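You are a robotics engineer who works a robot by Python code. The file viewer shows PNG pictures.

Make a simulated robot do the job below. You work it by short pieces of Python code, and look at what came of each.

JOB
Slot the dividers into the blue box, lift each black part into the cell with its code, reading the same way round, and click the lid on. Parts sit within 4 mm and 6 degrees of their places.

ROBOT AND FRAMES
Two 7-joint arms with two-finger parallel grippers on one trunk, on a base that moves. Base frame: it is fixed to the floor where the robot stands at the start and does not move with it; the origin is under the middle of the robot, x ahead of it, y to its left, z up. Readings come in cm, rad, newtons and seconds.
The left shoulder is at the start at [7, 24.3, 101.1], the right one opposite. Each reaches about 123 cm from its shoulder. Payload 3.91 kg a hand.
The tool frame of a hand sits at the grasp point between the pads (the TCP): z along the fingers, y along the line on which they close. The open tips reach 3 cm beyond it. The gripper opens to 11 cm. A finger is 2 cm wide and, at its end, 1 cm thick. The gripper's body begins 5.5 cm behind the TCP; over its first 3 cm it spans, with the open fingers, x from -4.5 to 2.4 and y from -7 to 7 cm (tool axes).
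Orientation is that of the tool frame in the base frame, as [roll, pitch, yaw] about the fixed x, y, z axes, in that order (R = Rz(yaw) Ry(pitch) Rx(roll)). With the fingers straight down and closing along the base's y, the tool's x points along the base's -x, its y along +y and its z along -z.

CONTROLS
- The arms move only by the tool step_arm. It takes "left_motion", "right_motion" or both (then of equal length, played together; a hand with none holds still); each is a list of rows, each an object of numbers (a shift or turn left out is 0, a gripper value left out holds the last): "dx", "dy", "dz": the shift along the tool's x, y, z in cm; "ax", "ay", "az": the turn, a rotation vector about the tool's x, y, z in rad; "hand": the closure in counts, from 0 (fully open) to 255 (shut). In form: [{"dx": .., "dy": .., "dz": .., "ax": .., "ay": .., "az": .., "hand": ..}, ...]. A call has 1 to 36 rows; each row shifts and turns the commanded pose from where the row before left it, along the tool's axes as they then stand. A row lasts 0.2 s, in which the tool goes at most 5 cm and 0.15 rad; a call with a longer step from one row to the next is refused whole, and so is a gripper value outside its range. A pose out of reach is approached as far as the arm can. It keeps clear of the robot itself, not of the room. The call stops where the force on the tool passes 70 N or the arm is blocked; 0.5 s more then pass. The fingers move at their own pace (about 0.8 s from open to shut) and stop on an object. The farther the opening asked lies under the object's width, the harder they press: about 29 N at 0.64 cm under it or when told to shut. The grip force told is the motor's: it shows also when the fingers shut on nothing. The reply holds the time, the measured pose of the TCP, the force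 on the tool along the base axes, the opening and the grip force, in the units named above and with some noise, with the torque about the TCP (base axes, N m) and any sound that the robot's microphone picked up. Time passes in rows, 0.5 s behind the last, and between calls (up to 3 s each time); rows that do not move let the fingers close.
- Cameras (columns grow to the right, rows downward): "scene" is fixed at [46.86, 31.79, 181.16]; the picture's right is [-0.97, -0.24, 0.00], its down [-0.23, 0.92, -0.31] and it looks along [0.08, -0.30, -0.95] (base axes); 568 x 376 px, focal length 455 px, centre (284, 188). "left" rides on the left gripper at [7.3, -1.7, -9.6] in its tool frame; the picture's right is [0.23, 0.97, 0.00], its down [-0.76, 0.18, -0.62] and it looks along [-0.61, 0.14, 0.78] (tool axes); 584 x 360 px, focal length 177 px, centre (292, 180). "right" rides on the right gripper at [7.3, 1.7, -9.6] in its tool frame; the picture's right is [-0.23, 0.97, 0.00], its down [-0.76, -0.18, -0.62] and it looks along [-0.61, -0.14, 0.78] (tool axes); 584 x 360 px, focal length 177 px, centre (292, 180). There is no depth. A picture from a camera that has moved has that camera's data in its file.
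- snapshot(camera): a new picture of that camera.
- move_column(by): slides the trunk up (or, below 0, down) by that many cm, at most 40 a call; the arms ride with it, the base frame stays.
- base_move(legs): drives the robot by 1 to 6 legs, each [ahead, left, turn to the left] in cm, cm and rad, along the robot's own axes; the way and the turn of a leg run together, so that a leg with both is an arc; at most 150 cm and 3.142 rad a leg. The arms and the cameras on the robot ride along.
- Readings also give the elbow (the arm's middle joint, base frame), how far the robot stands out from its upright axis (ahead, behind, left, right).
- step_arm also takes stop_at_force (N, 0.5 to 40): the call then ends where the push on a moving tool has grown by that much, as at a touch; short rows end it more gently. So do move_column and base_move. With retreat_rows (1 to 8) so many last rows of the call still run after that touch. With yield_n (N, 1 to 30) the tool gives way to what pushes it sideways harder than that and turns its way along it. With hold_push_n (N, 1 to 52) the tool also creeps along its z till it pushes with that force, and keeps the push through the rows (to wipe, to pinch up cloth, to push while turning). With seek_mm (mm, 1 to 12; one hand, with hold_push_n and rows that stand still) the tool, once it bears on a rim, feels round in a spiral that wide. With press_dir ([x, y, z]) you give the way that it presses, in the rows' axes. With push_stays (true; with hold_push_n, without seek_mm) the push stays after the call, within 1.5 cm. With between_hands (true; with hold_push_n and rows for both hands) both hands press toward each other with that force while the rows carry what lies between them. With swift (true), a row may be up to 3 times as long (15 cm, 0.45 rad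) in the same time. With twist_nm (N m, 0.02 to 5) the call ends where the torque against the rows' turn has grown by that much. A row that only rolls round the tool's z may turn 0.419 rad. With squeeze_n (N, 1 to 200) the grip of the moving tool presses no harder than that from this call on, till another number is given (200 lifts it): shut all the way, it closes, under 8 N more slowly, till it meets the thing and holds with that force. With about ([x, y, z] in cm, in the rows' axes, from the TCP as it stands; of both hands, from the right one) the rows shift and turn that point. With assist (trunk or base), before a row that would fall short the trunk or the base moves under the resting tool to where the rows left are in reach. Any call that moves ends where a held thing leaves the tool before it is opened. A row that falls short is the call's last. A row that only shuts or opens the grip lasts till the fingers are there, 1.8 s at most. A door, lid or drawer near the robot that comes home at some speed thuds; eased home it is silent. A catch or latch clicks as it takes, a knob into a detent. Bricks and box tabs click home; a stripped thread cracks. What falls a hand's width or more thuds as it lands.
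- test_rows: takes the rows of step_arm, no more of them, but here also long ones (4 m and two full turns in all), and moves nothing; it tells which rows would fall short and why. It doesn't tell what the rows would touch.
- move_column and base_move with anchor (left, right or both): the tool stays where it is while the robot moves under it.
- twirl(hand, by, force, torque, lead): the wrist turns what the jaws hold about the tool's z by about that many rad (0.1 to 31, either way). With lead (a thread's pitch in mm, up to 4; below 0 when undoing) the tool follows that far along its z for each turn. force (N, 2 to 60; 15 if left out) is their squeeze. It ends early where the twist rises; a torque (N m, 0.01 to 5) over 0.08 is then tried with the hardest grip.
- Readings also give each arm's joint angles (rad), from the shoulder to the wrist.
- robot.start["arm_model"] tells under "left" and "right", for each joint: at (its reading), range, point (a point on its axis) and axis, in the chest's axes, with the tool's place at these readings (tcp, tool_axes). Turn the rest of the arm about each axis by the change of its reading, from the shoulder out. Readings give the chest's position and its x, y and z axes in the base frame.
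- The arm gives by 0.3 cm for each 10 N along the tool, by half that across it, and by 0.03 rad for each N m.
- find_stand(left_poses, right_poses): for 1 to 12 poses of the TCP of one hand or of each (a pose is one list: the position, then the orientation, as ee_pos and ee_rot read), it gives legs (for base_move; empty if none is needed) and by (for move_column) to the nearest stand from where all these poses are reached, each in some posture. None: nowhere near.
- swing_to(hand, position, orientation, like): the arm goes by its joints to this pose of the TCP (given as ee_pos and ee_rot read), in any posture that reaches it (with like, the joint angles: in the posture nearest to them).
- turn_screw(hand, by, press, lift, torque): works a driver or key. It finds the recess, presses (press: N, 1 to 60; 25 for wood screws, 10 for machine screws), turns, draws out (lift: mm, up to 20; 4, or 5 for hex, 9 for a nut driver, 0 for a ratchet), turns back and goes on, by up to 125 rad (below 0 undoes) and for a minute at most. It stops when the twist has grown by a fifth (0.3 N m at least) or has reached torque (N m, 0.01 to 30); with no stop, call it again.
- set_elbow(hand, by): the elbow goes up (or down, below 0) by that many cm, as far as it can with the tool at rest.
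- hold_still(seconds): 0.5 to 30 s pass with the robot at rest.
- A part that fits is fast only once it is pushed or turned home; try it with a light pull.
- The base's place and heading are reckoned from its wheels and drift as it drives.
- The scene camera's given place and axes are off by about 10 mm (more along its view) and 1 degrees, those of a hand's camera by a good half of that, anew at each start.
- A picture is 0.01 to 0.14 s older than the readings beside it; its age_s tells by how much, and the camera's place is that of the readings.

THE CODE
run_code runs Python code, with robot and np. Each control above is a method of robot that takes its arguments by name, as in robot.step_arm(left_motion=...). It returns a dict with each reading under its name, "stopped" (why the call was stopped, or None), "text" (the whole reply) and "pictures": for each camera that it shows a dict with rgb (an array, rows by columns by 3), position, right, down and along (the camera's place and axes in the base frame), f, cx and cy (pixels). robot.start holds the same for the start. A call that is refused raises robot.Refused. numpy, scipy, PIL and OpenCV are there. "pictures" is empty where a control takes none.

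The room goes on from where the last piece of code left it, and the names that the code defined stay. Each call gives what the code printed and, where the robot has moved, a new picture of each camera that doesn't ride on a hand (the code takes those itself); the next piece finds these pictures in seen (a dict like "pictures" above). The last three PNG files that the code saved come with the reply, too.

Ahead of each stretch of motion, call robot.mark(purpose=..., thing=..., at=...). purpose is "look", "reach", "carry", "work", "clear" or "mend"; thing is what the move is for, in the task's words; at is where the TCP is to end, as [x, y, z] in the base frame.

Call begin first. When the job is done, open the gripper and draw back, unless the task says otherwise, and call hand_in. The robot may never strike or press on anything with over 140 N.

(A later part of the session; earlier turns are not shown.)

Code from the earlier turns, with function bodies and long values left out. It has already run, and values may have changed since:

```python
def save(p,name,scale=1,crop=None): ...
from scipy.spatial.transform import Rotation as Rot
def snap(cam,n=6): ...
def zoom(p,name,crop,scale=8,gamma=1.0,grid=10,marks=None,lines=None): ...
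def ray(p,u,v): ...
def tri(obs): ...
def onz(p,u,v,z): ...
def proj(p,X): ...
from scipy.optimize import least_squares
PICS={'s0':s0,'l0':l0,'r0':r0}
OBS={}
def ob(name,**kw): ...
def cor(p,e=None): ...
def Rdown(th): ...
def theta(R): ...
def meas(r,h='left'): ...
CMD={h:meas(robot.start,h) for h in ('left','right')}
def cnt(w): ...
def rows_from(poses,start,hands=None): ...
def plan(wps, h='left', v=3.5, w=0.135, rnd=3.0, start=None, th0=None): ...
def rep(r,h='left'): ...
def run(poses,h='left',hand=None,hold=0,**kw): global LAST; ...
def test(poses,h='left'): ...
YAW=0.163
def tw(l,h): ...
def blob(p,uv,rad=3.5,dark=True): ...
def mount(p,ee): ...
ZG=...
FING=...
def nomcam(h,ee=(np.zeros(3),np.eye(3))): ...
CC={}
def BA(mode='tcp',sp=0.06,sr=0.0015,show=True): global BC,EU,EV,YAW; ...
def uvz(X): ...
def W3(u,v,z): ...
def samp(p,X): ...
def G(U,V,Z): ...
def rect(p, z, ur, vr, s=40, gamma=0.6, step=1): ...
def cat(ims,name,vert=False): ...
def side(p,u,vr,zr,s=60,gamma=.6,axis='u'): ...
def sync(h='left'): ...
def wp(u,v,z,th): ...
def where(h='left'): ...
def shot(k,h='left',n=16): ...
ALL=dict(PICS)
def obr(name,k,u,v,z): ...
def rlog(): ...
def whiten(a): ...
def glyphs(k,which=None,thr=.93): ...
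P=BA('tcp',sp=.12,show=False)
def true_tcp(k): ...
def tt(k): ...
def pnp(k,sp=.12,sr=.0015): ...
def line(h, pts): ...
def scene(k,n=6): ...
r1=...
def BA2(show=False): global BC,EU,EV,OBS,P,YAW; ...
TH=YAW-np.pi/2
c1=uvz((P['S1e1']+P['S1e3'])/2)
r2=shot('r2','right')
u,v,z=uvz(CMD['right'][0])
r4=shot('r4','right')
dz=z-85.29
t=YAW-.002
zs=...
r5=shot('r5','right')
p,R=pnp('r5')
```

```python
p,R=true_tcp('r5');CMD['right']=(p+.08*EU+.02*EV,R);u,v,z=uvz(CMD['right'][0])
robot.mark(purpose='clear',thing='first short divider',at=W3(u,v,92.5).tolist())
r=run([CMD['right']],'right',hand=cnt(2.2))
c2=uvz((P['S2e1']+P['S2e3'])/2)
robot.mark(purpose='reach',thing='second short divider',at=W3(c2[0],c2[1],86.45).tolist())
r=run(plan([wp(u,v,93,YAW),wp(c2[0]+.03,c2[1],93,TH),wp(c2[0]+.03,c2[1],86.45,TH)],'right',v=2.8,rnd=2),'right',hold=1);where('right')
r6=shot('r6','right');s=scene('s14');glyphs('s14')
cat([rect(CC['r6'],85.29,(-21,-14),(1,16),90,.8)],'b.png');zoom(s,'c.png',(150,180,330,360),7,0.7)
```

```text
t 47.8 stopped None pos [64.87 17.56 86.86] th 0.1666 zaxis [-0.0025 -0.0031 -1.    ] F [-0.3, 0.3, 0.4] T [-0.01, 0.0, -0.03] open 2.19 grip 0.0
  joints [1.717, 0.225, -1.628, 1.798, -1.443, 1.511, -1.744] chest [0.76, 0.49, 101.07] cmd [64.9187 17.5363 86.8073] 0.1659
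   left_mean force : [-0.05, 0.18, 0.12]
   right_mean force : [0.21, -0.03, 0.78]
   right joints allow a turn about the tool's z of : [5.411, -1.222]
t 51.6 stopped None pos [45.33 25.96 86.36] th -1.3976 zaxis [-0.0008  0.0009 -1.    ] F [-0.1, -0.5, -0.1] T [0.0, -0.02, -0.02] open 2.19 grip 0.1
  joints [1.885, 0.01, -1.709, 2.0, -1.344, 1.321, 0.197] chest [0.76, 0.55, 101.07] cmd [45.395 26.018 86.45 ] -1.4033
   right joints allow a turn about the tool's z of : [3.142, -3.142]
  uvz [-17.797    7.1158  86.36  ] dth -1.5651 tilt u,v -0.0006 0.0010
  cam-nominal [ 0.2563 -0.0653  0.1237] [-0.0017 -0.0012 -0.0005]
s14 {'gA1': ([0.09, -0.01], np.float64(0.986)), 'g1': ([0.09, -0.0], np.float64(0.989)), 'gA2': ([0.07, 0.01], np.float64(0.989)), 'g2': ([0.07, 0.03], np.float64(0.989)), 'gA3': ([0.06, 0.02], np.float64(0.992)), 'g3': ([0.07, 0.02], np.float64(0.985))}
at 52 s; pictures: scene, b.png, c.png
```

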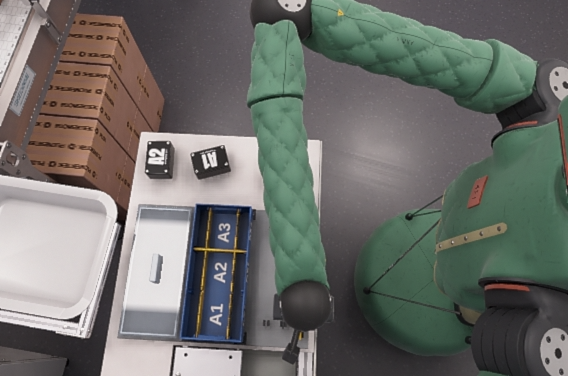

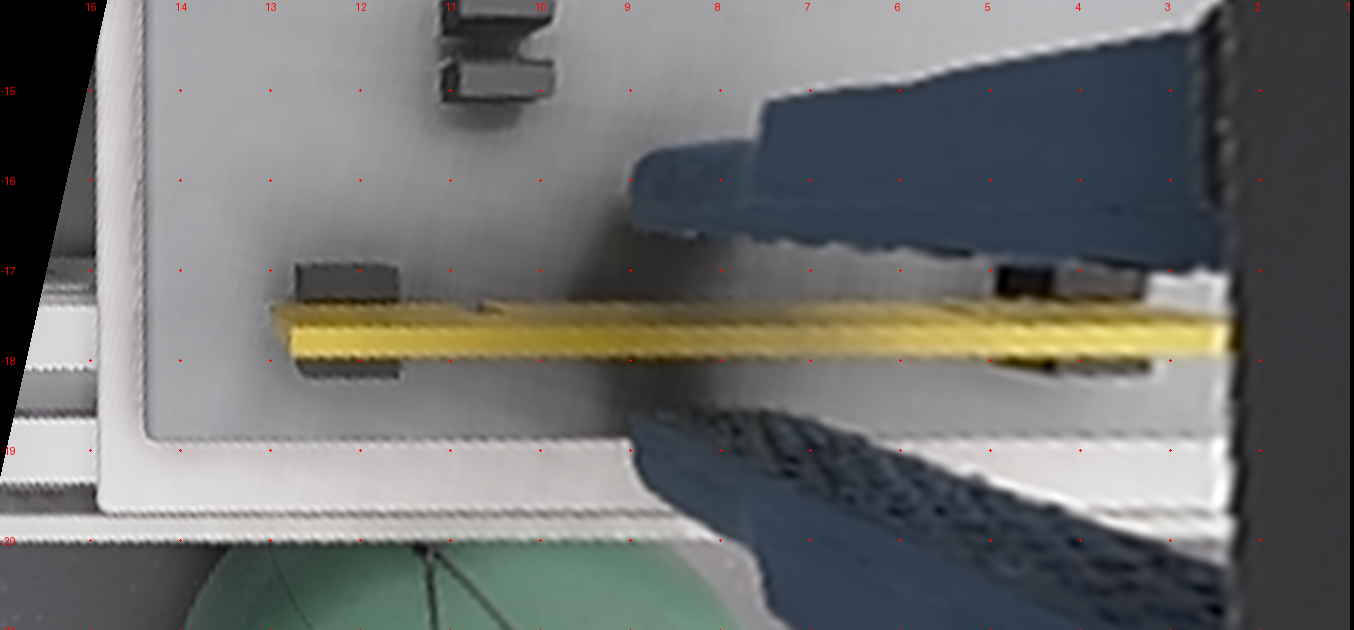

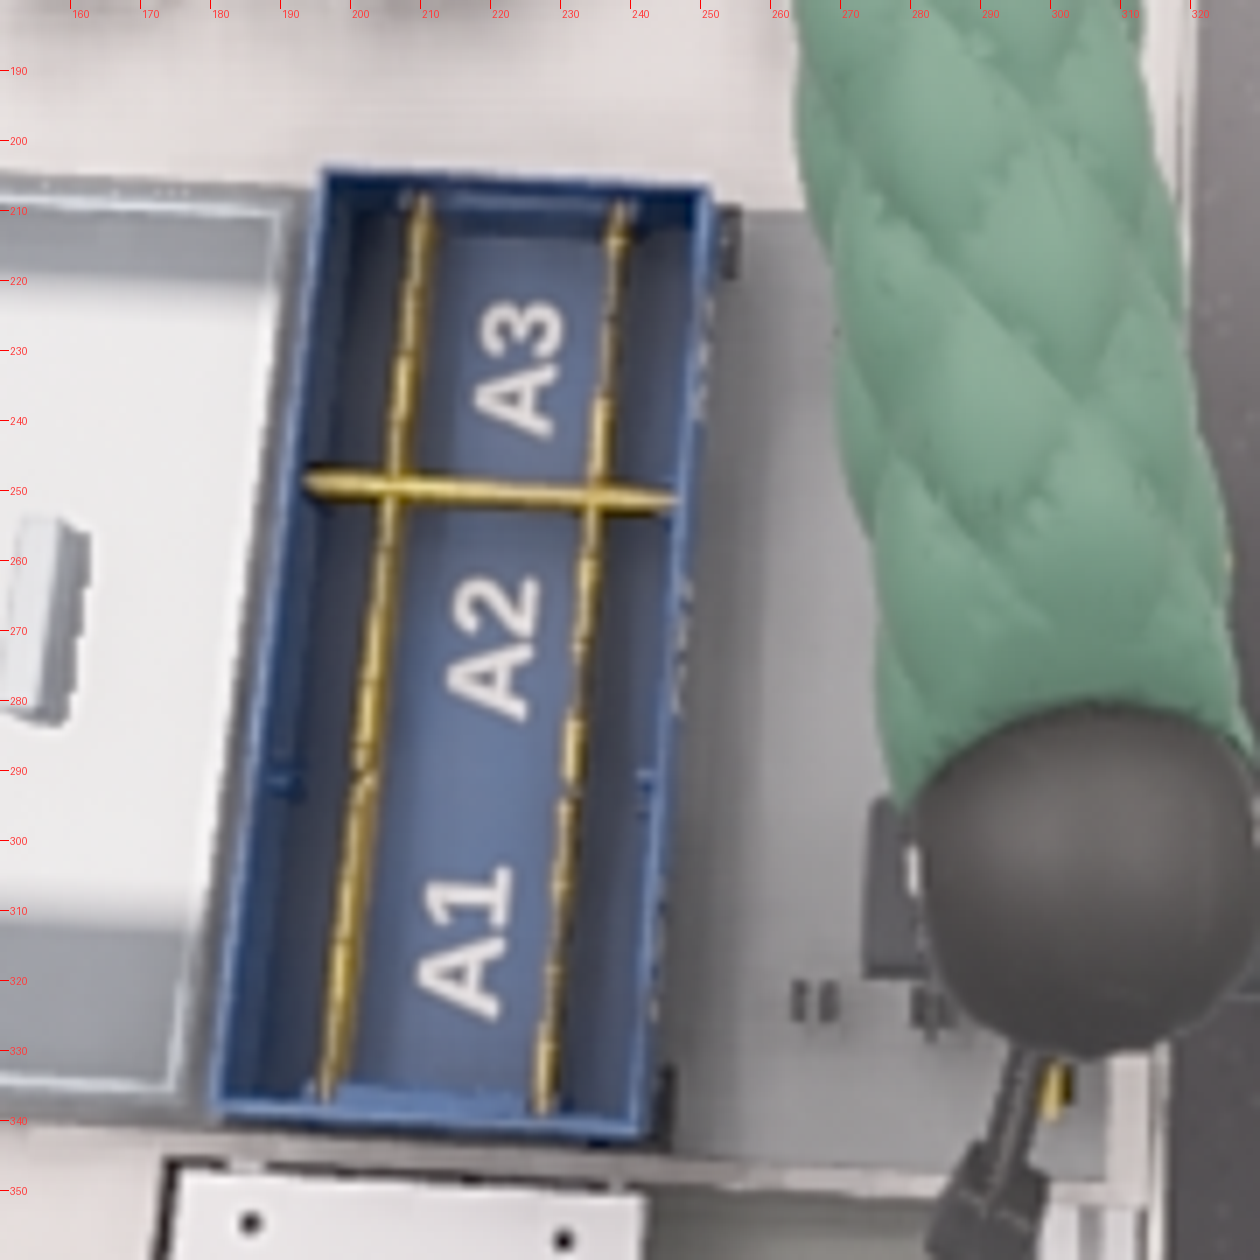

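```python
u,v,z=uvz(CMD['right'][0])
r=run([CMD['right']],'right',hand=255);where('right')
robot.mark(purpose='carry',thing='second short divider',at=W3(.15,4.33,86.8).tolist())
r=run(plan([wp(u,v,93.5,TH),wp(.12,4.33,93.8,YAW),wp(.12,4.33,92.2,YAW)],'right',v=2.5,rnd=2),'right',hold=1);where('right')
r7=shot('r7','right');glyphs('r7');p,R=pnp('r7')
zoom(r7,'a.png',(0,0,584,360),2.5,0.8,grid=50)
dz=1.17
cat([rect(CC['r7'],p[2]-dz,(-7,3),(2.5,6.5),100,.8),rect(CC['r7'],85.64,(-7,7),(-7,9),70,.6)],'b.png')
```

```text
t 52.4 stopped None pos [45.33 25.92 86.33] th -1.3986 zaxis [ 0.0075  0.0013 -1.    ] F [0.4, 0.6, -0.7] T [0.02, 0.0, 0.0] open 0.21 grip 29.1
  joints [1.887, 0.01, -1.71, 2.004, -1.351, 1.319, 0.202] chest [0.75, 0.56, 101.07] cmd [45.395 26.018 86.45 ] -1.4033
   left_mean force : [-0.37, 0.01, 0.18]
   right_mean force : [0.04, 0.42, 0.26]
   right joints allow a turn about the tool's z of : [3.142, -3.142]
  uvz [-17.8037   7.0764  86.33  ] dth -1.5661 tilt u,v 0.0076 0.0000
t 56.0 stopped None pos [63.6  26.28 92.25] th 0.1726 zaxis [ 0.0088  0.0021 -1.    ] F [-0.3, -0.1, -0.2] T [-0.01, 0.0, 0.0] open 0.21 grip 28.9
  joints [1.759, 0.072, -1.566, 1.67, -1.4, 1.564, -1.712] chest [0.93, 0.57, 101.24] cmd [63.4607 26.2009 92.2   ] 0.1675
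   right joints allow a turn about the tool's z of : [5.236, -1.222]
  uvz [ 0.2705  4.3848 92.25  ] dth 0.0051 tilt u,v 0.0090 0.0006
  cam-nominal [0.0774 0.1293 0.0051] [-0.0014  0.0006 -0.0018]
r7 {'gA1': ([0.19, 0.1], np.float64(0.991)), 'g1': ([0.19, 0.1], np.float64(0.988)), 'gA2': ([0.2, 0.09], np.float64(0.993)), 'g2': ([0.2, 0.1], np.float64(0.988)), 'gA3': ([0.21, 0.09], np.float64(0.984)), 'g3': ([0.23, 0.08], np.float64(0.981))}
 pnp r7 6 1.69 [-0.1304 -0.1283 -0.0946  0.0004 -0.0006  0.0006]
 true r7 [ 0.0809  4.2869 92.2397] dth 0.0042 tilt u,v 0.0086 0.0006  read [ 0.2705  4.3848 92.25  ]
at 56 s; pictures: scene, a.png, b.png
```

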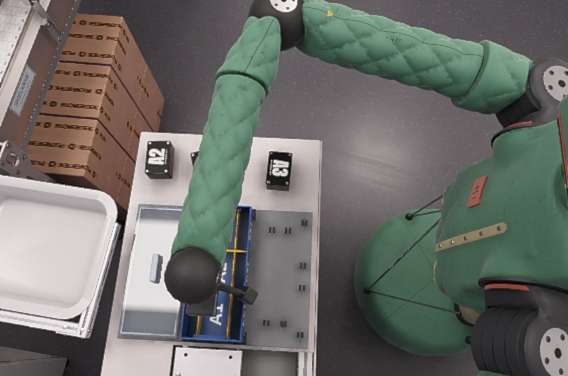

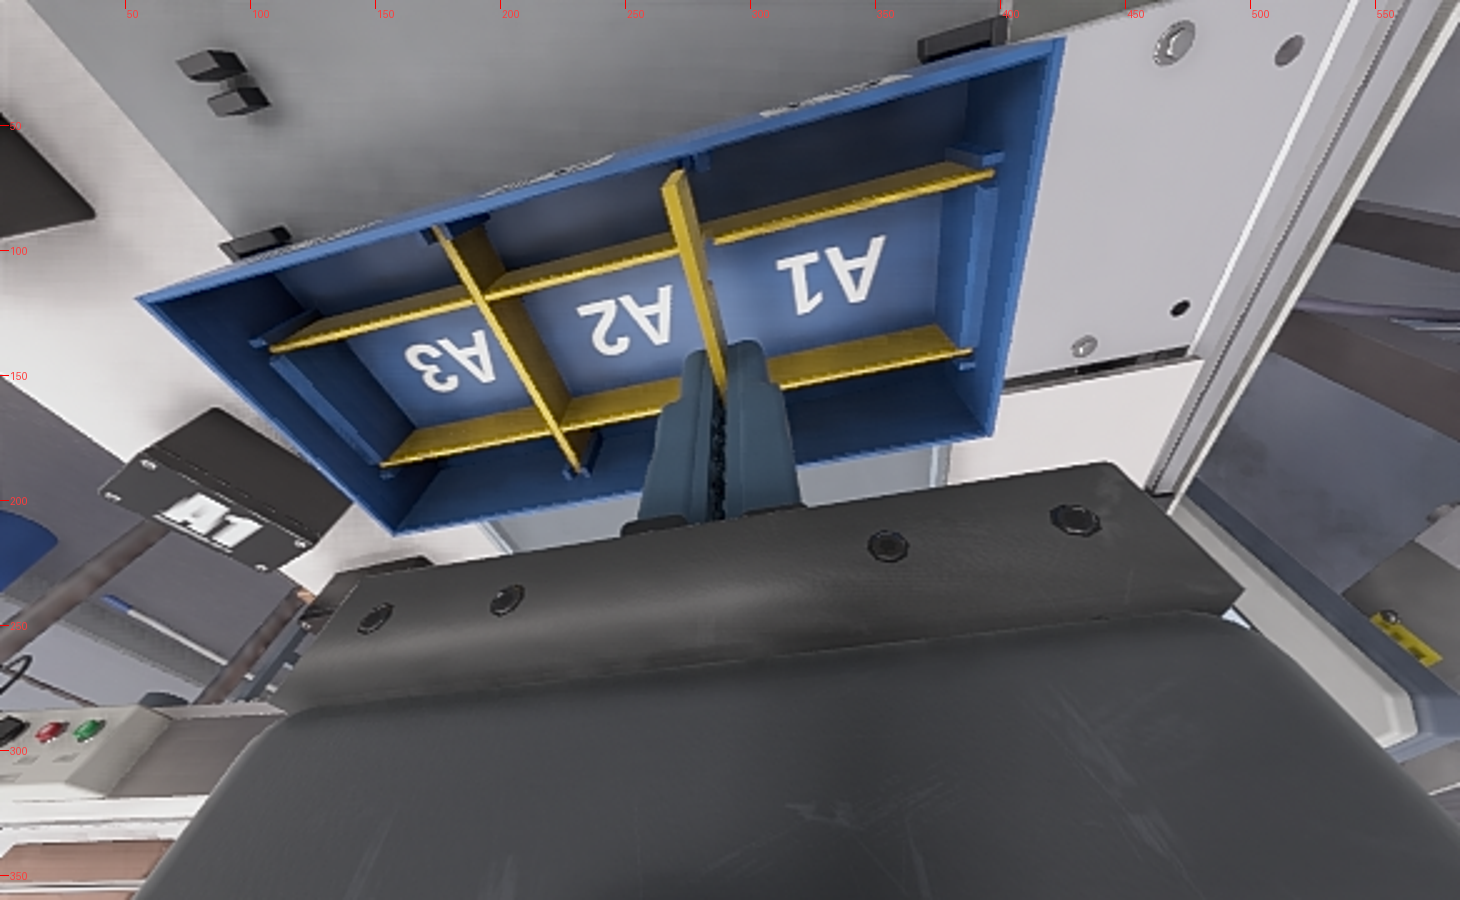

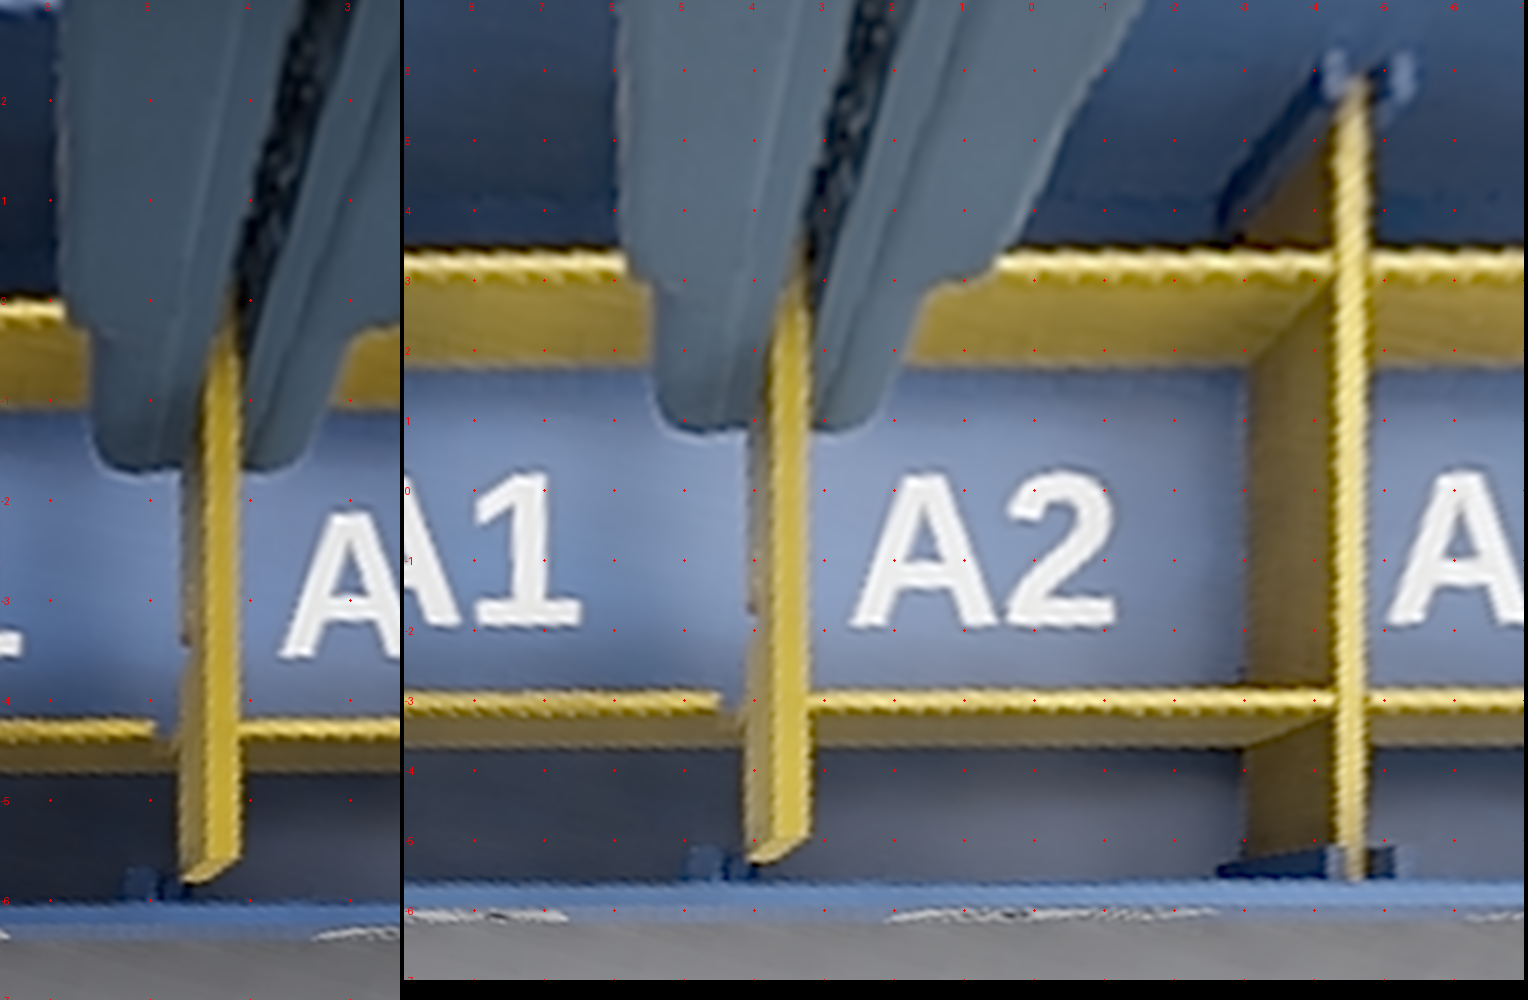

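```python
p,R=true_tcp('r7');CMD['right']=(p,Rot.from_rotvec(.5*Rot.from_matrix(R@Rdown(YAW).T).as_rotvec()).as_matrix()@Rdown(YAW))
zs=[92.0,91.75,91.5,91.2,90.9,90.5,90.1,89.75,89.4,89.1,88.8,88.45,88.1,87.75,87.4,87.1,86.85,86.65,86.5,86.35]
r=run(line('right',[(.08,4.31,z,YAW) for z in zs]),'right',stop_at_force=7);where('right')
r8=shot('r8','right');glyphs('r8');p,R=pnp('r8')
zoom(r8,'a.png',(0,0,584,360),2.5,0.8,grid=50)
cat([rect(CC[k],86.03,(-16,22),(-31,-18),40,.7).rotate(90,expand=True) for k in ['s0','r0','r1']],'c.png',True)
```

```text
t 60.7 stopped stopped in row 20 (right hand): the force on the tool changed by as much as was asked; the commanded pose now lies on the row's line, as far along as the tool got pos [63.4  26.19 86.79] th 0.1676 zaxis [ 0.0003 -0.0016 -1.    ] F [-0.2, 0.8, 1.4] T [0.02, -0.02, 0.02] open 0.21 grip 29.7
  joints [1.712, 0.068, -1.618, 1.684, -1.443, 1.515, -1.703] chest [0.92, 0.57, 101.21] cmd [63.4  26.19 86.79] 0.1676
   right joints allow a turn about the tool's z of : [5.236, -1.222]
   stopped in row 20 (right hand) : the force on the tool changed by as much as was asked; the commanded pose now lies on the row's line, as far along as the tool got
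  uvz [ 0.0583  4.3294 86.79  ] dth 0.0001 tilt u,v 0.0000 -0.0016
  cam-nominal [ 0.2338 -0.0435  0.0527] [-0.0011 -0.0007  0.0031]
r8 {'gA1': ([0.12, 0.03], np.float64(0.991)), 'g1': ([0.11, 0.02], np.float64(0.985)), 'gA2': ([0.1, -0.0], np.float64(0.985)), 'g2': ([0.09, 0.0], np.float64(0.989)), 'gA3': ([0.07, 0.0], np.float64(0.767)), 'g3': ([0.08, -0.04], np.float64(0.98))}
 pnp r8 5 0.77 [-0.0348 -0.0858 -0.0088  0.0001  0.0002 -0.0009]
 true r8 [-0.0208  4.3146 86.7427] dth 0.0009 tilt u,v -0.0002 -0.0019  read [ 0.0583  4.3294 86.79  ]
at 61 s; pictures: scene, a.png, c.png
```

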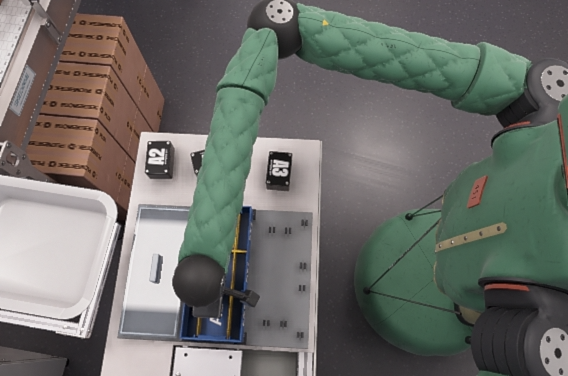

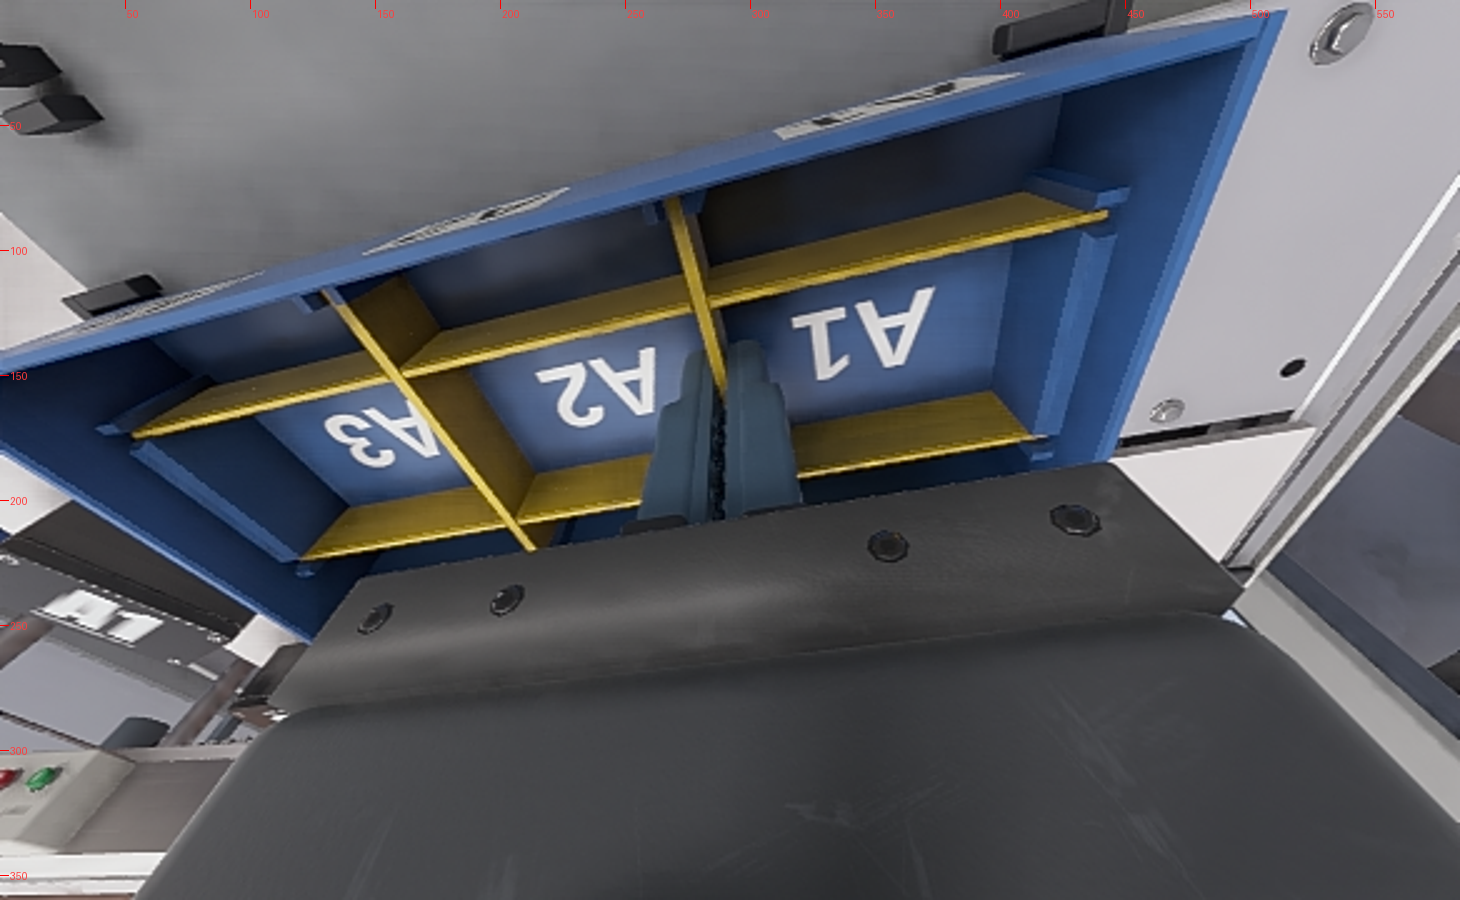

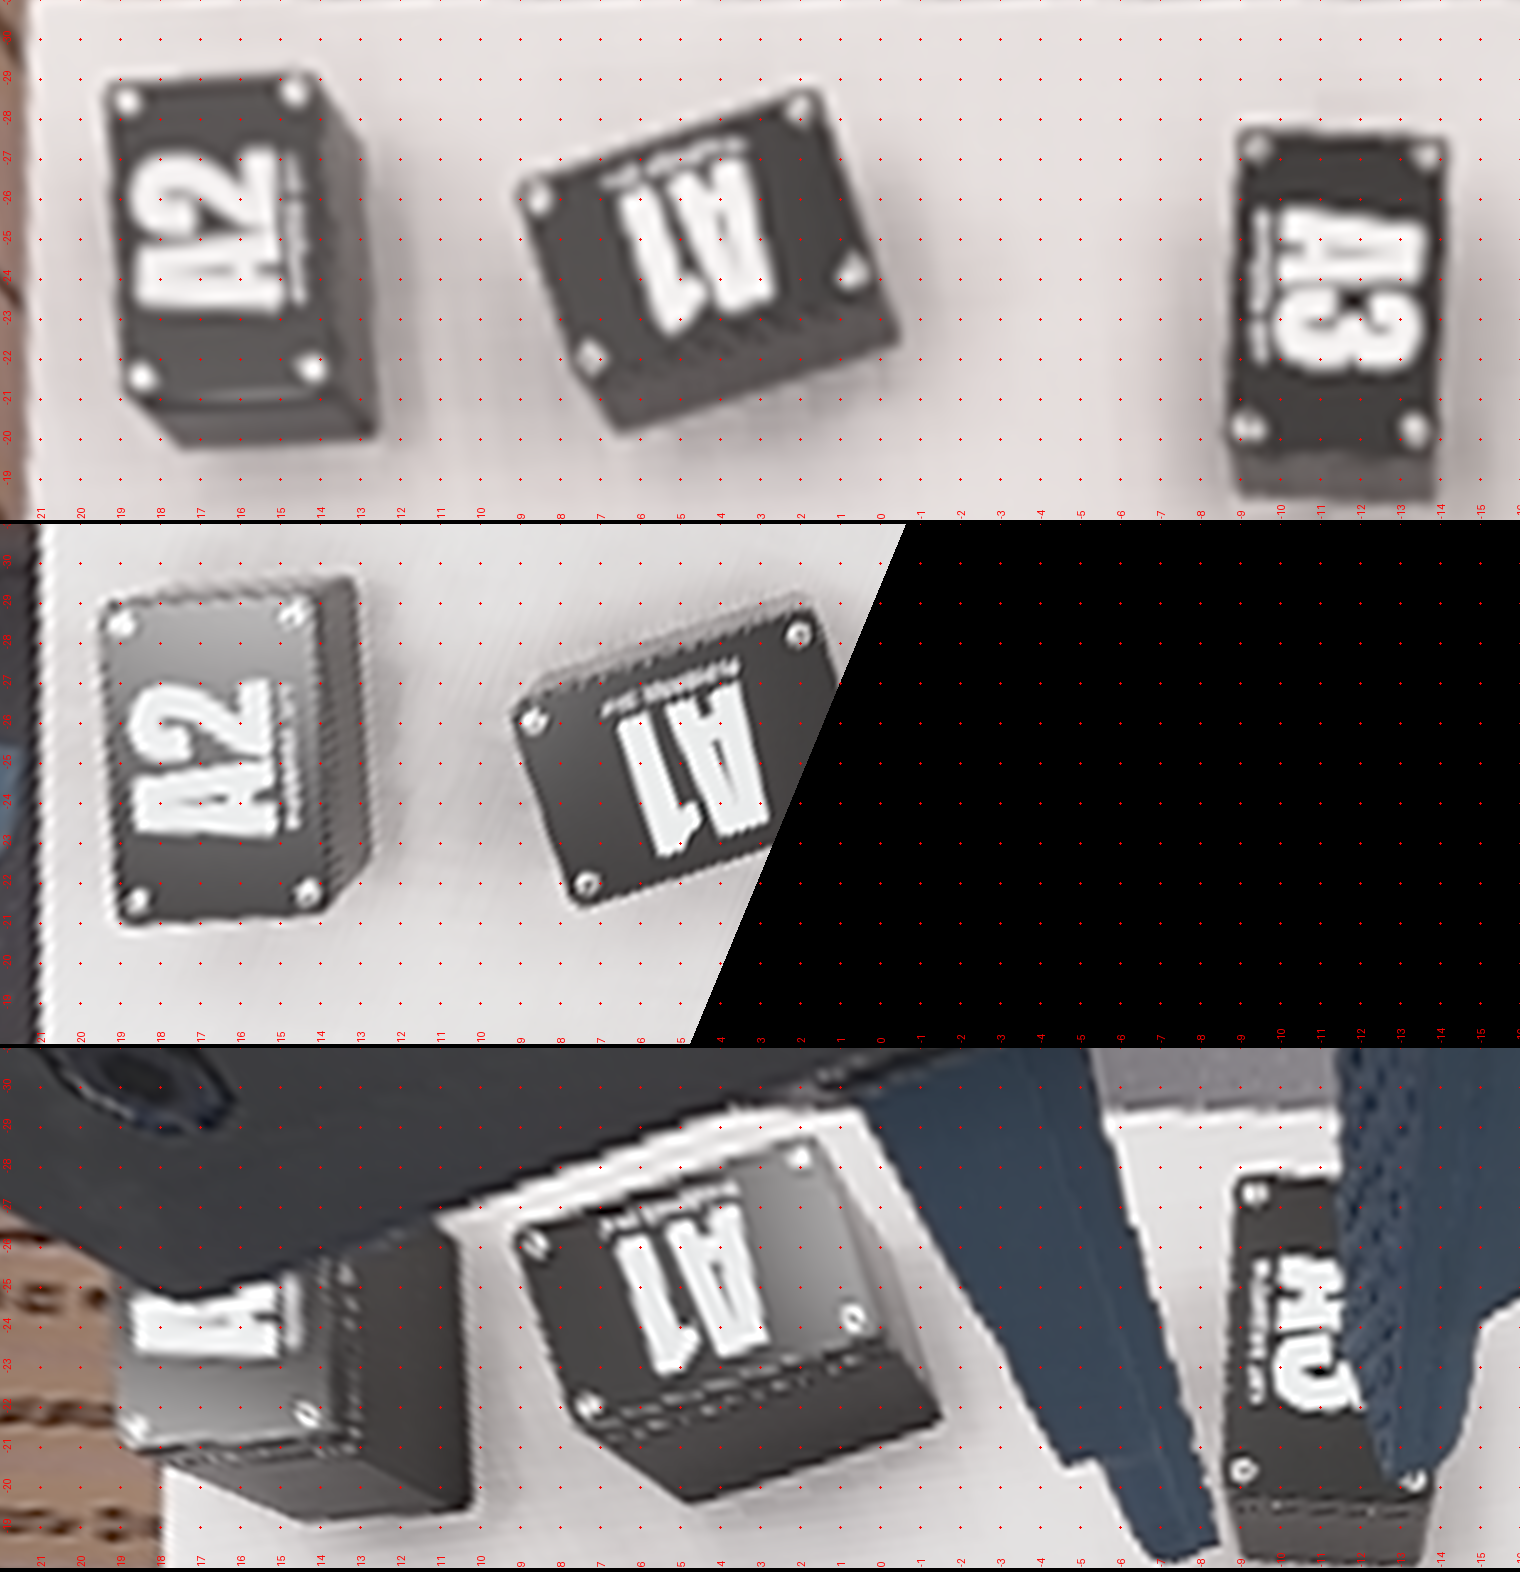

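```python
p,R=true_tcp('r8');CMD['right']=(p+.08*EU,R);u,v,z=uvz(CMD['right'][0])
def partpose(n,up):
    Q=np.array([uvz(P[n+c])[:2] for c in 'abcd']);c=Q.mean(0)
    Rz=np.array([[np.cos(up),-np.sin(up)],[np.sin(up),np.cos(up)]]);L=(Q-c)@Rz;M=np.sign(L)*[2.135,3.48]
    return c,up+np.sum(M[:,0]*L[:,1]-M[:,1]*L[:,0])/np.sum(M*M)
PP={'A1':partpose('A1',1.89),'A2':partpose('A2',.06),'A3':partpose('A3',3.1)};print(PP)
robot.mark(purpose='clear',thing='second short divider',at=W3(u,v,92.5).tolist())
r=run([CMD['right']],'right',hand=cnt(2.2))
c,a=PP['A1'];ZG_=87.87
robot.mark(purpose='reach',thing='black part A1',at=W3(*c,ZG_).tolist())
r=run(plan([wp(u,v,93.3,YAW),wp(*c,93.3,TH+a),wp(*c,ZG_,TH+a)],'right',v=3.3,rnd=2.2),'right',hand=[None,None,cnt(7.6)],hold=1);where('right')
r9=shot('r9','right');s=scene('s15');glyphs('s15')
zoom(r9,'a.png',(0,0,584,360),2.5,0.8,grid=50,marks=[proj(CC['r9'],P['A1'+k]) for k in 'abcd']);zoom(s,'c.png',(150,180,330,360),7,0.7)
```

```text
{'A1': (array([  4.6339, -25.1492]), np.float64(1.888371137397369)), 'A2': (array([ 16.5806, -25.1512]), np.float64(0.055916664889849504)), 'A3': (array([-11.3851, -23.7847]), np.float64(3.101775173791411))}
t 61.5 stopped None pos [63.2  26.29 86.76] th 0.1676 zaxis [-0.0015 -0.0029 -1.    ] F [0.8, 0.4, -0.2] T [0.0, 0.01, -0.01] open 2.21 grip 0.0
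  joints [1.712, 0.068, -1.62, 1.684, -1.442, 1.515, -1.702] chest [0.93, 0.58, 101.21] cmd [63.4033 26.1755 86.7427] 0.1684
   left_mean force : [0.09, -0.03, -0.03]
   right_mean force : [0.44, -0.02, 1.24]
   right joints allow a turn about the tool's z of : [5.236, -1.222]
t 64.8 stopped None pos [72.7  -2.11 87.9 ] th 0.4856 zaxis [-0.0026  0.0049 -1.    ] F [0.4, 0.1, -0.9] T [-0.01, -0.01, 0.03] open 7.56 grip 0.0
  joints [1.682, 0.552, -1.585, 1.847, -1.471, 1.581, -2.334] chest [0.8, 0.24, 101.04] cmd [72.8271 -2.1129 87.87  ] 0.4851
   right joints allow a turn about the tool's z of : [5.411, -0.524]
  uvz [  4.5091 -25.1251  87.9   ] dth 0.3181 tilt u,v -0.0017 0.0053
  cam-nominal [ 0.0945  0.0812 -0.0194] [-0.0021  0.0004  0.0003]
s15 {'gA1': ([0.08, 0.0], np.float64(0.985)), 'g1': ([0.08, 0.01], np.float64(0.989)), 'gA2': ([0.07, 0.02], np.float64(0.988)), 'g2': ([0.07, 0.04], np.float64(0.989)), 'gA3': ([0.06, 0.04], np.float64(0.994)), 'g3': ([0.07, 0.03], np.float64(0.985))}
at 65 s; pictures: scene, a.png, c.png
```

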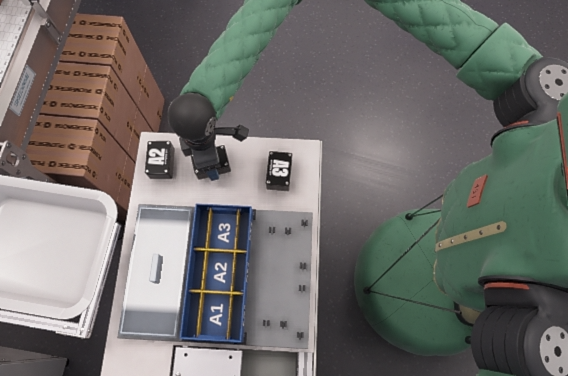

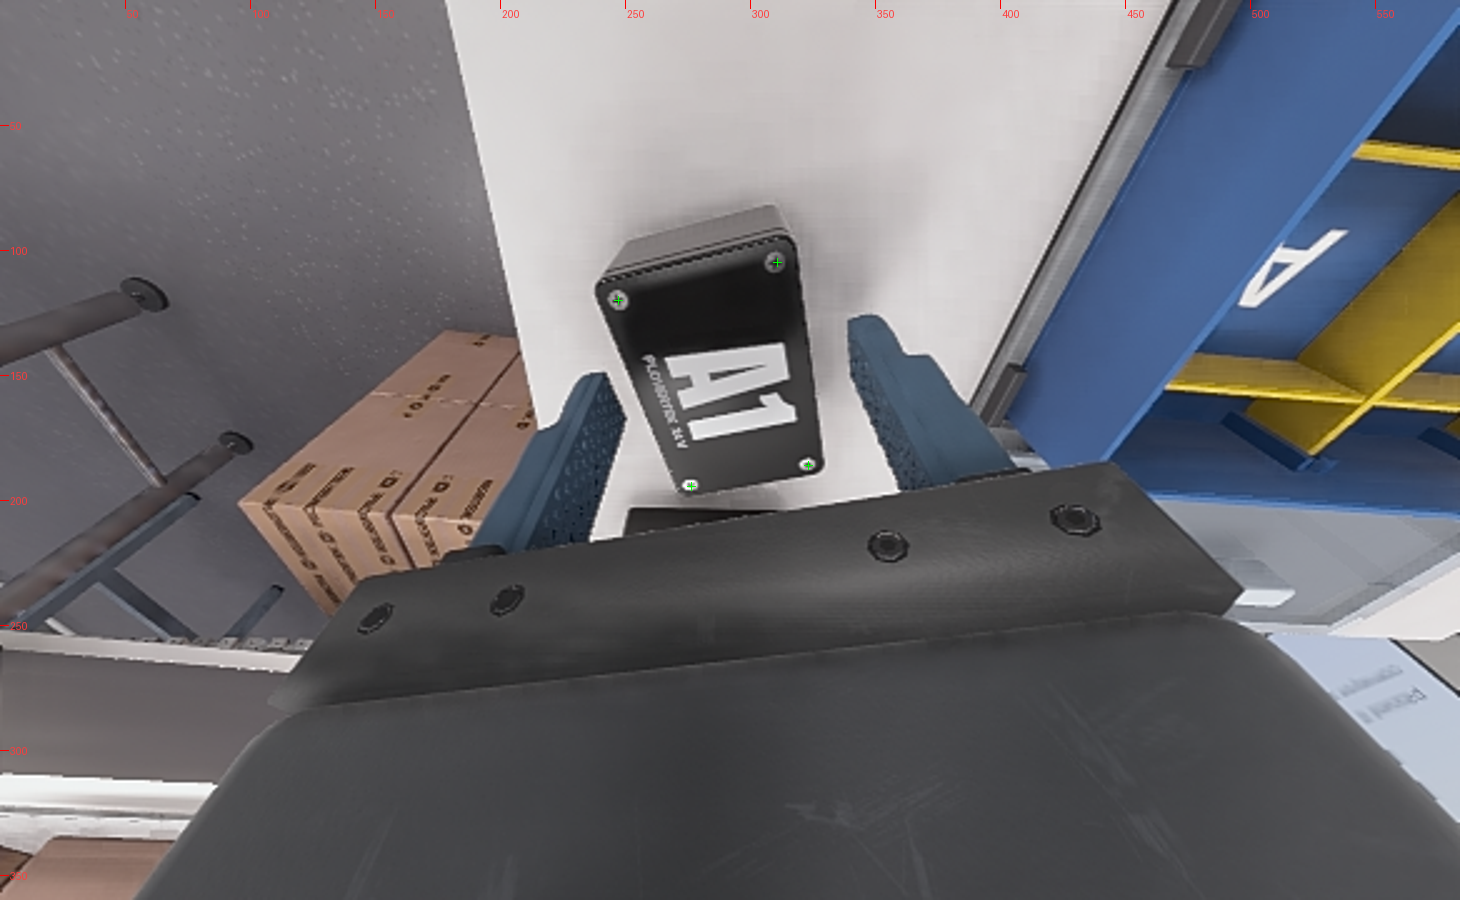

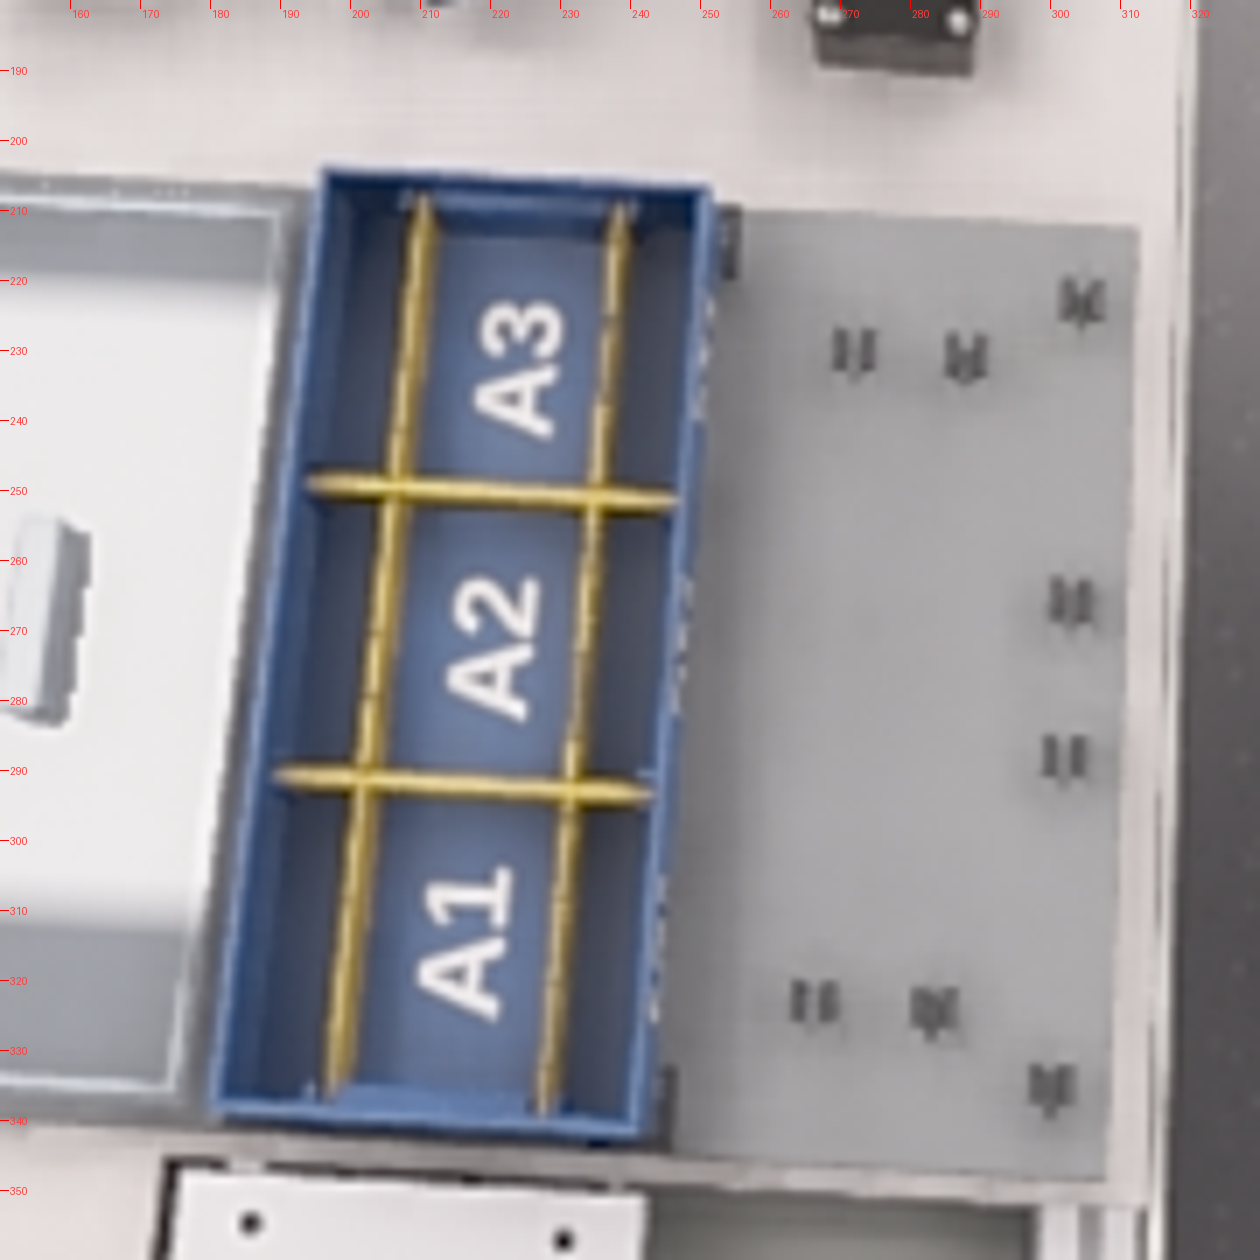

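```python
r=run([CMD['right']],'right',hand=255)
CELL={'A1':8.73,'A2':-.1,'A3':-8.93}
robot.mark(purpose='carry',thing='black part A1',at=W3(.18,CELL['A1'],88.9).tolist())
r=run(plan([wp(*c,95.8,TH+a),wp(.18,CELL['A1'],95.8,TH),wp(.18,CELL['A1'],93.0,TH)],'right',v=3,rnd=2),'right',hold=1);where('right')
r10=shot('r10','right');l14=shot('l14');s16=scene('s16')
def inhand(k,z0=1.87):
    m=cor(nomcam('right'));M=np.array([[sx*3.48,sy*2.135,0] for sx in (1,-1) for sy in (1,-1)])
    uv=np.array([blob(ALL[k],tuple(proj(m,q+[0,0,z0])),5.2 if q[0]>0 else 3.8,False) for q in M])
    s=least_squares(lambda x:np.r_[((proj(m,Rot.from_rotvec(x[3:]).apply(M)+x[:3])-uv)/.3).ravel(),x[3:5]/.01],[0,0,z0,0,0,0])
    print(' in hand',s.x,round(s.cost,2));return s.x,uv
x,uv=inhand('r10')
zoom(r10,'a.png',(0,0,584,360),2.5,0.8,grid=50,marks=uv)
cat([rect(CC['r10'],87.79,(-8,8),(-2,18),60,.7)],'b.png')
zoom(s16,'c.png',(150,200,330,376),7,0.7)
```

```text
t 65.9 stopped None pos [72.79 -2.18 87.81] th 0.4876 zaxis [-0.0034  0.     -1.    ] F [-0.1, -0.5, 1.4] T [-0.01, 0.07, -0.02] open 5.41 grip 28.6
  joints [1.682, 0.552, -1.585, 1.845, -1.473, 1.583, -2.334] chest [0.81, 0.25, 101.03] cmd [72.8271 -2.1129 87.87  ] 0.4851
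   left_mean force : [-0.11, -0.31, -0.14]
   right_mean force : [-0.15, -0.25, 0.41]
   right joints allow a turn about the tool's z of : [5.411, -0.524]
t 70.3 stopped None pos [62.66 30.47 93.  ] th -1.4026 zaxis [ 0.0019  0.0044 -1.    ] F [0.7, -0.3, -0.9] T [-0.02, -0.04, 0.0] open 5.41 grip 28.7
  joints [1.866, -0.01, -1.66, 1.599, -1.288, 1.463, -0.155] chest [0.8, 0.53, 101.09] cmd [62.7862 30.5493 93.    ] -1.4033
   right joints allow a turn about the tool's z of : [3.491, -2.793]
  uvz [ 0.0424  8.6729 93.    ] dth -1.5701 tilt u,v 0.0026 0.0040
  cam-nominal [ 0.2642 -0.0795 -0.0435] [0.0022 0.0003 0.0007]
  cam-nominal [ 0.2509  0.0502 -0.1411] [ 0.0004 -0.0007 -0.0002]
 in hand [0.0056 0.0474 1.7682 0.0112 0.0086 0.0059] 2.99
at 70 s; pictures: scene, a.png, b.png, c.png
```

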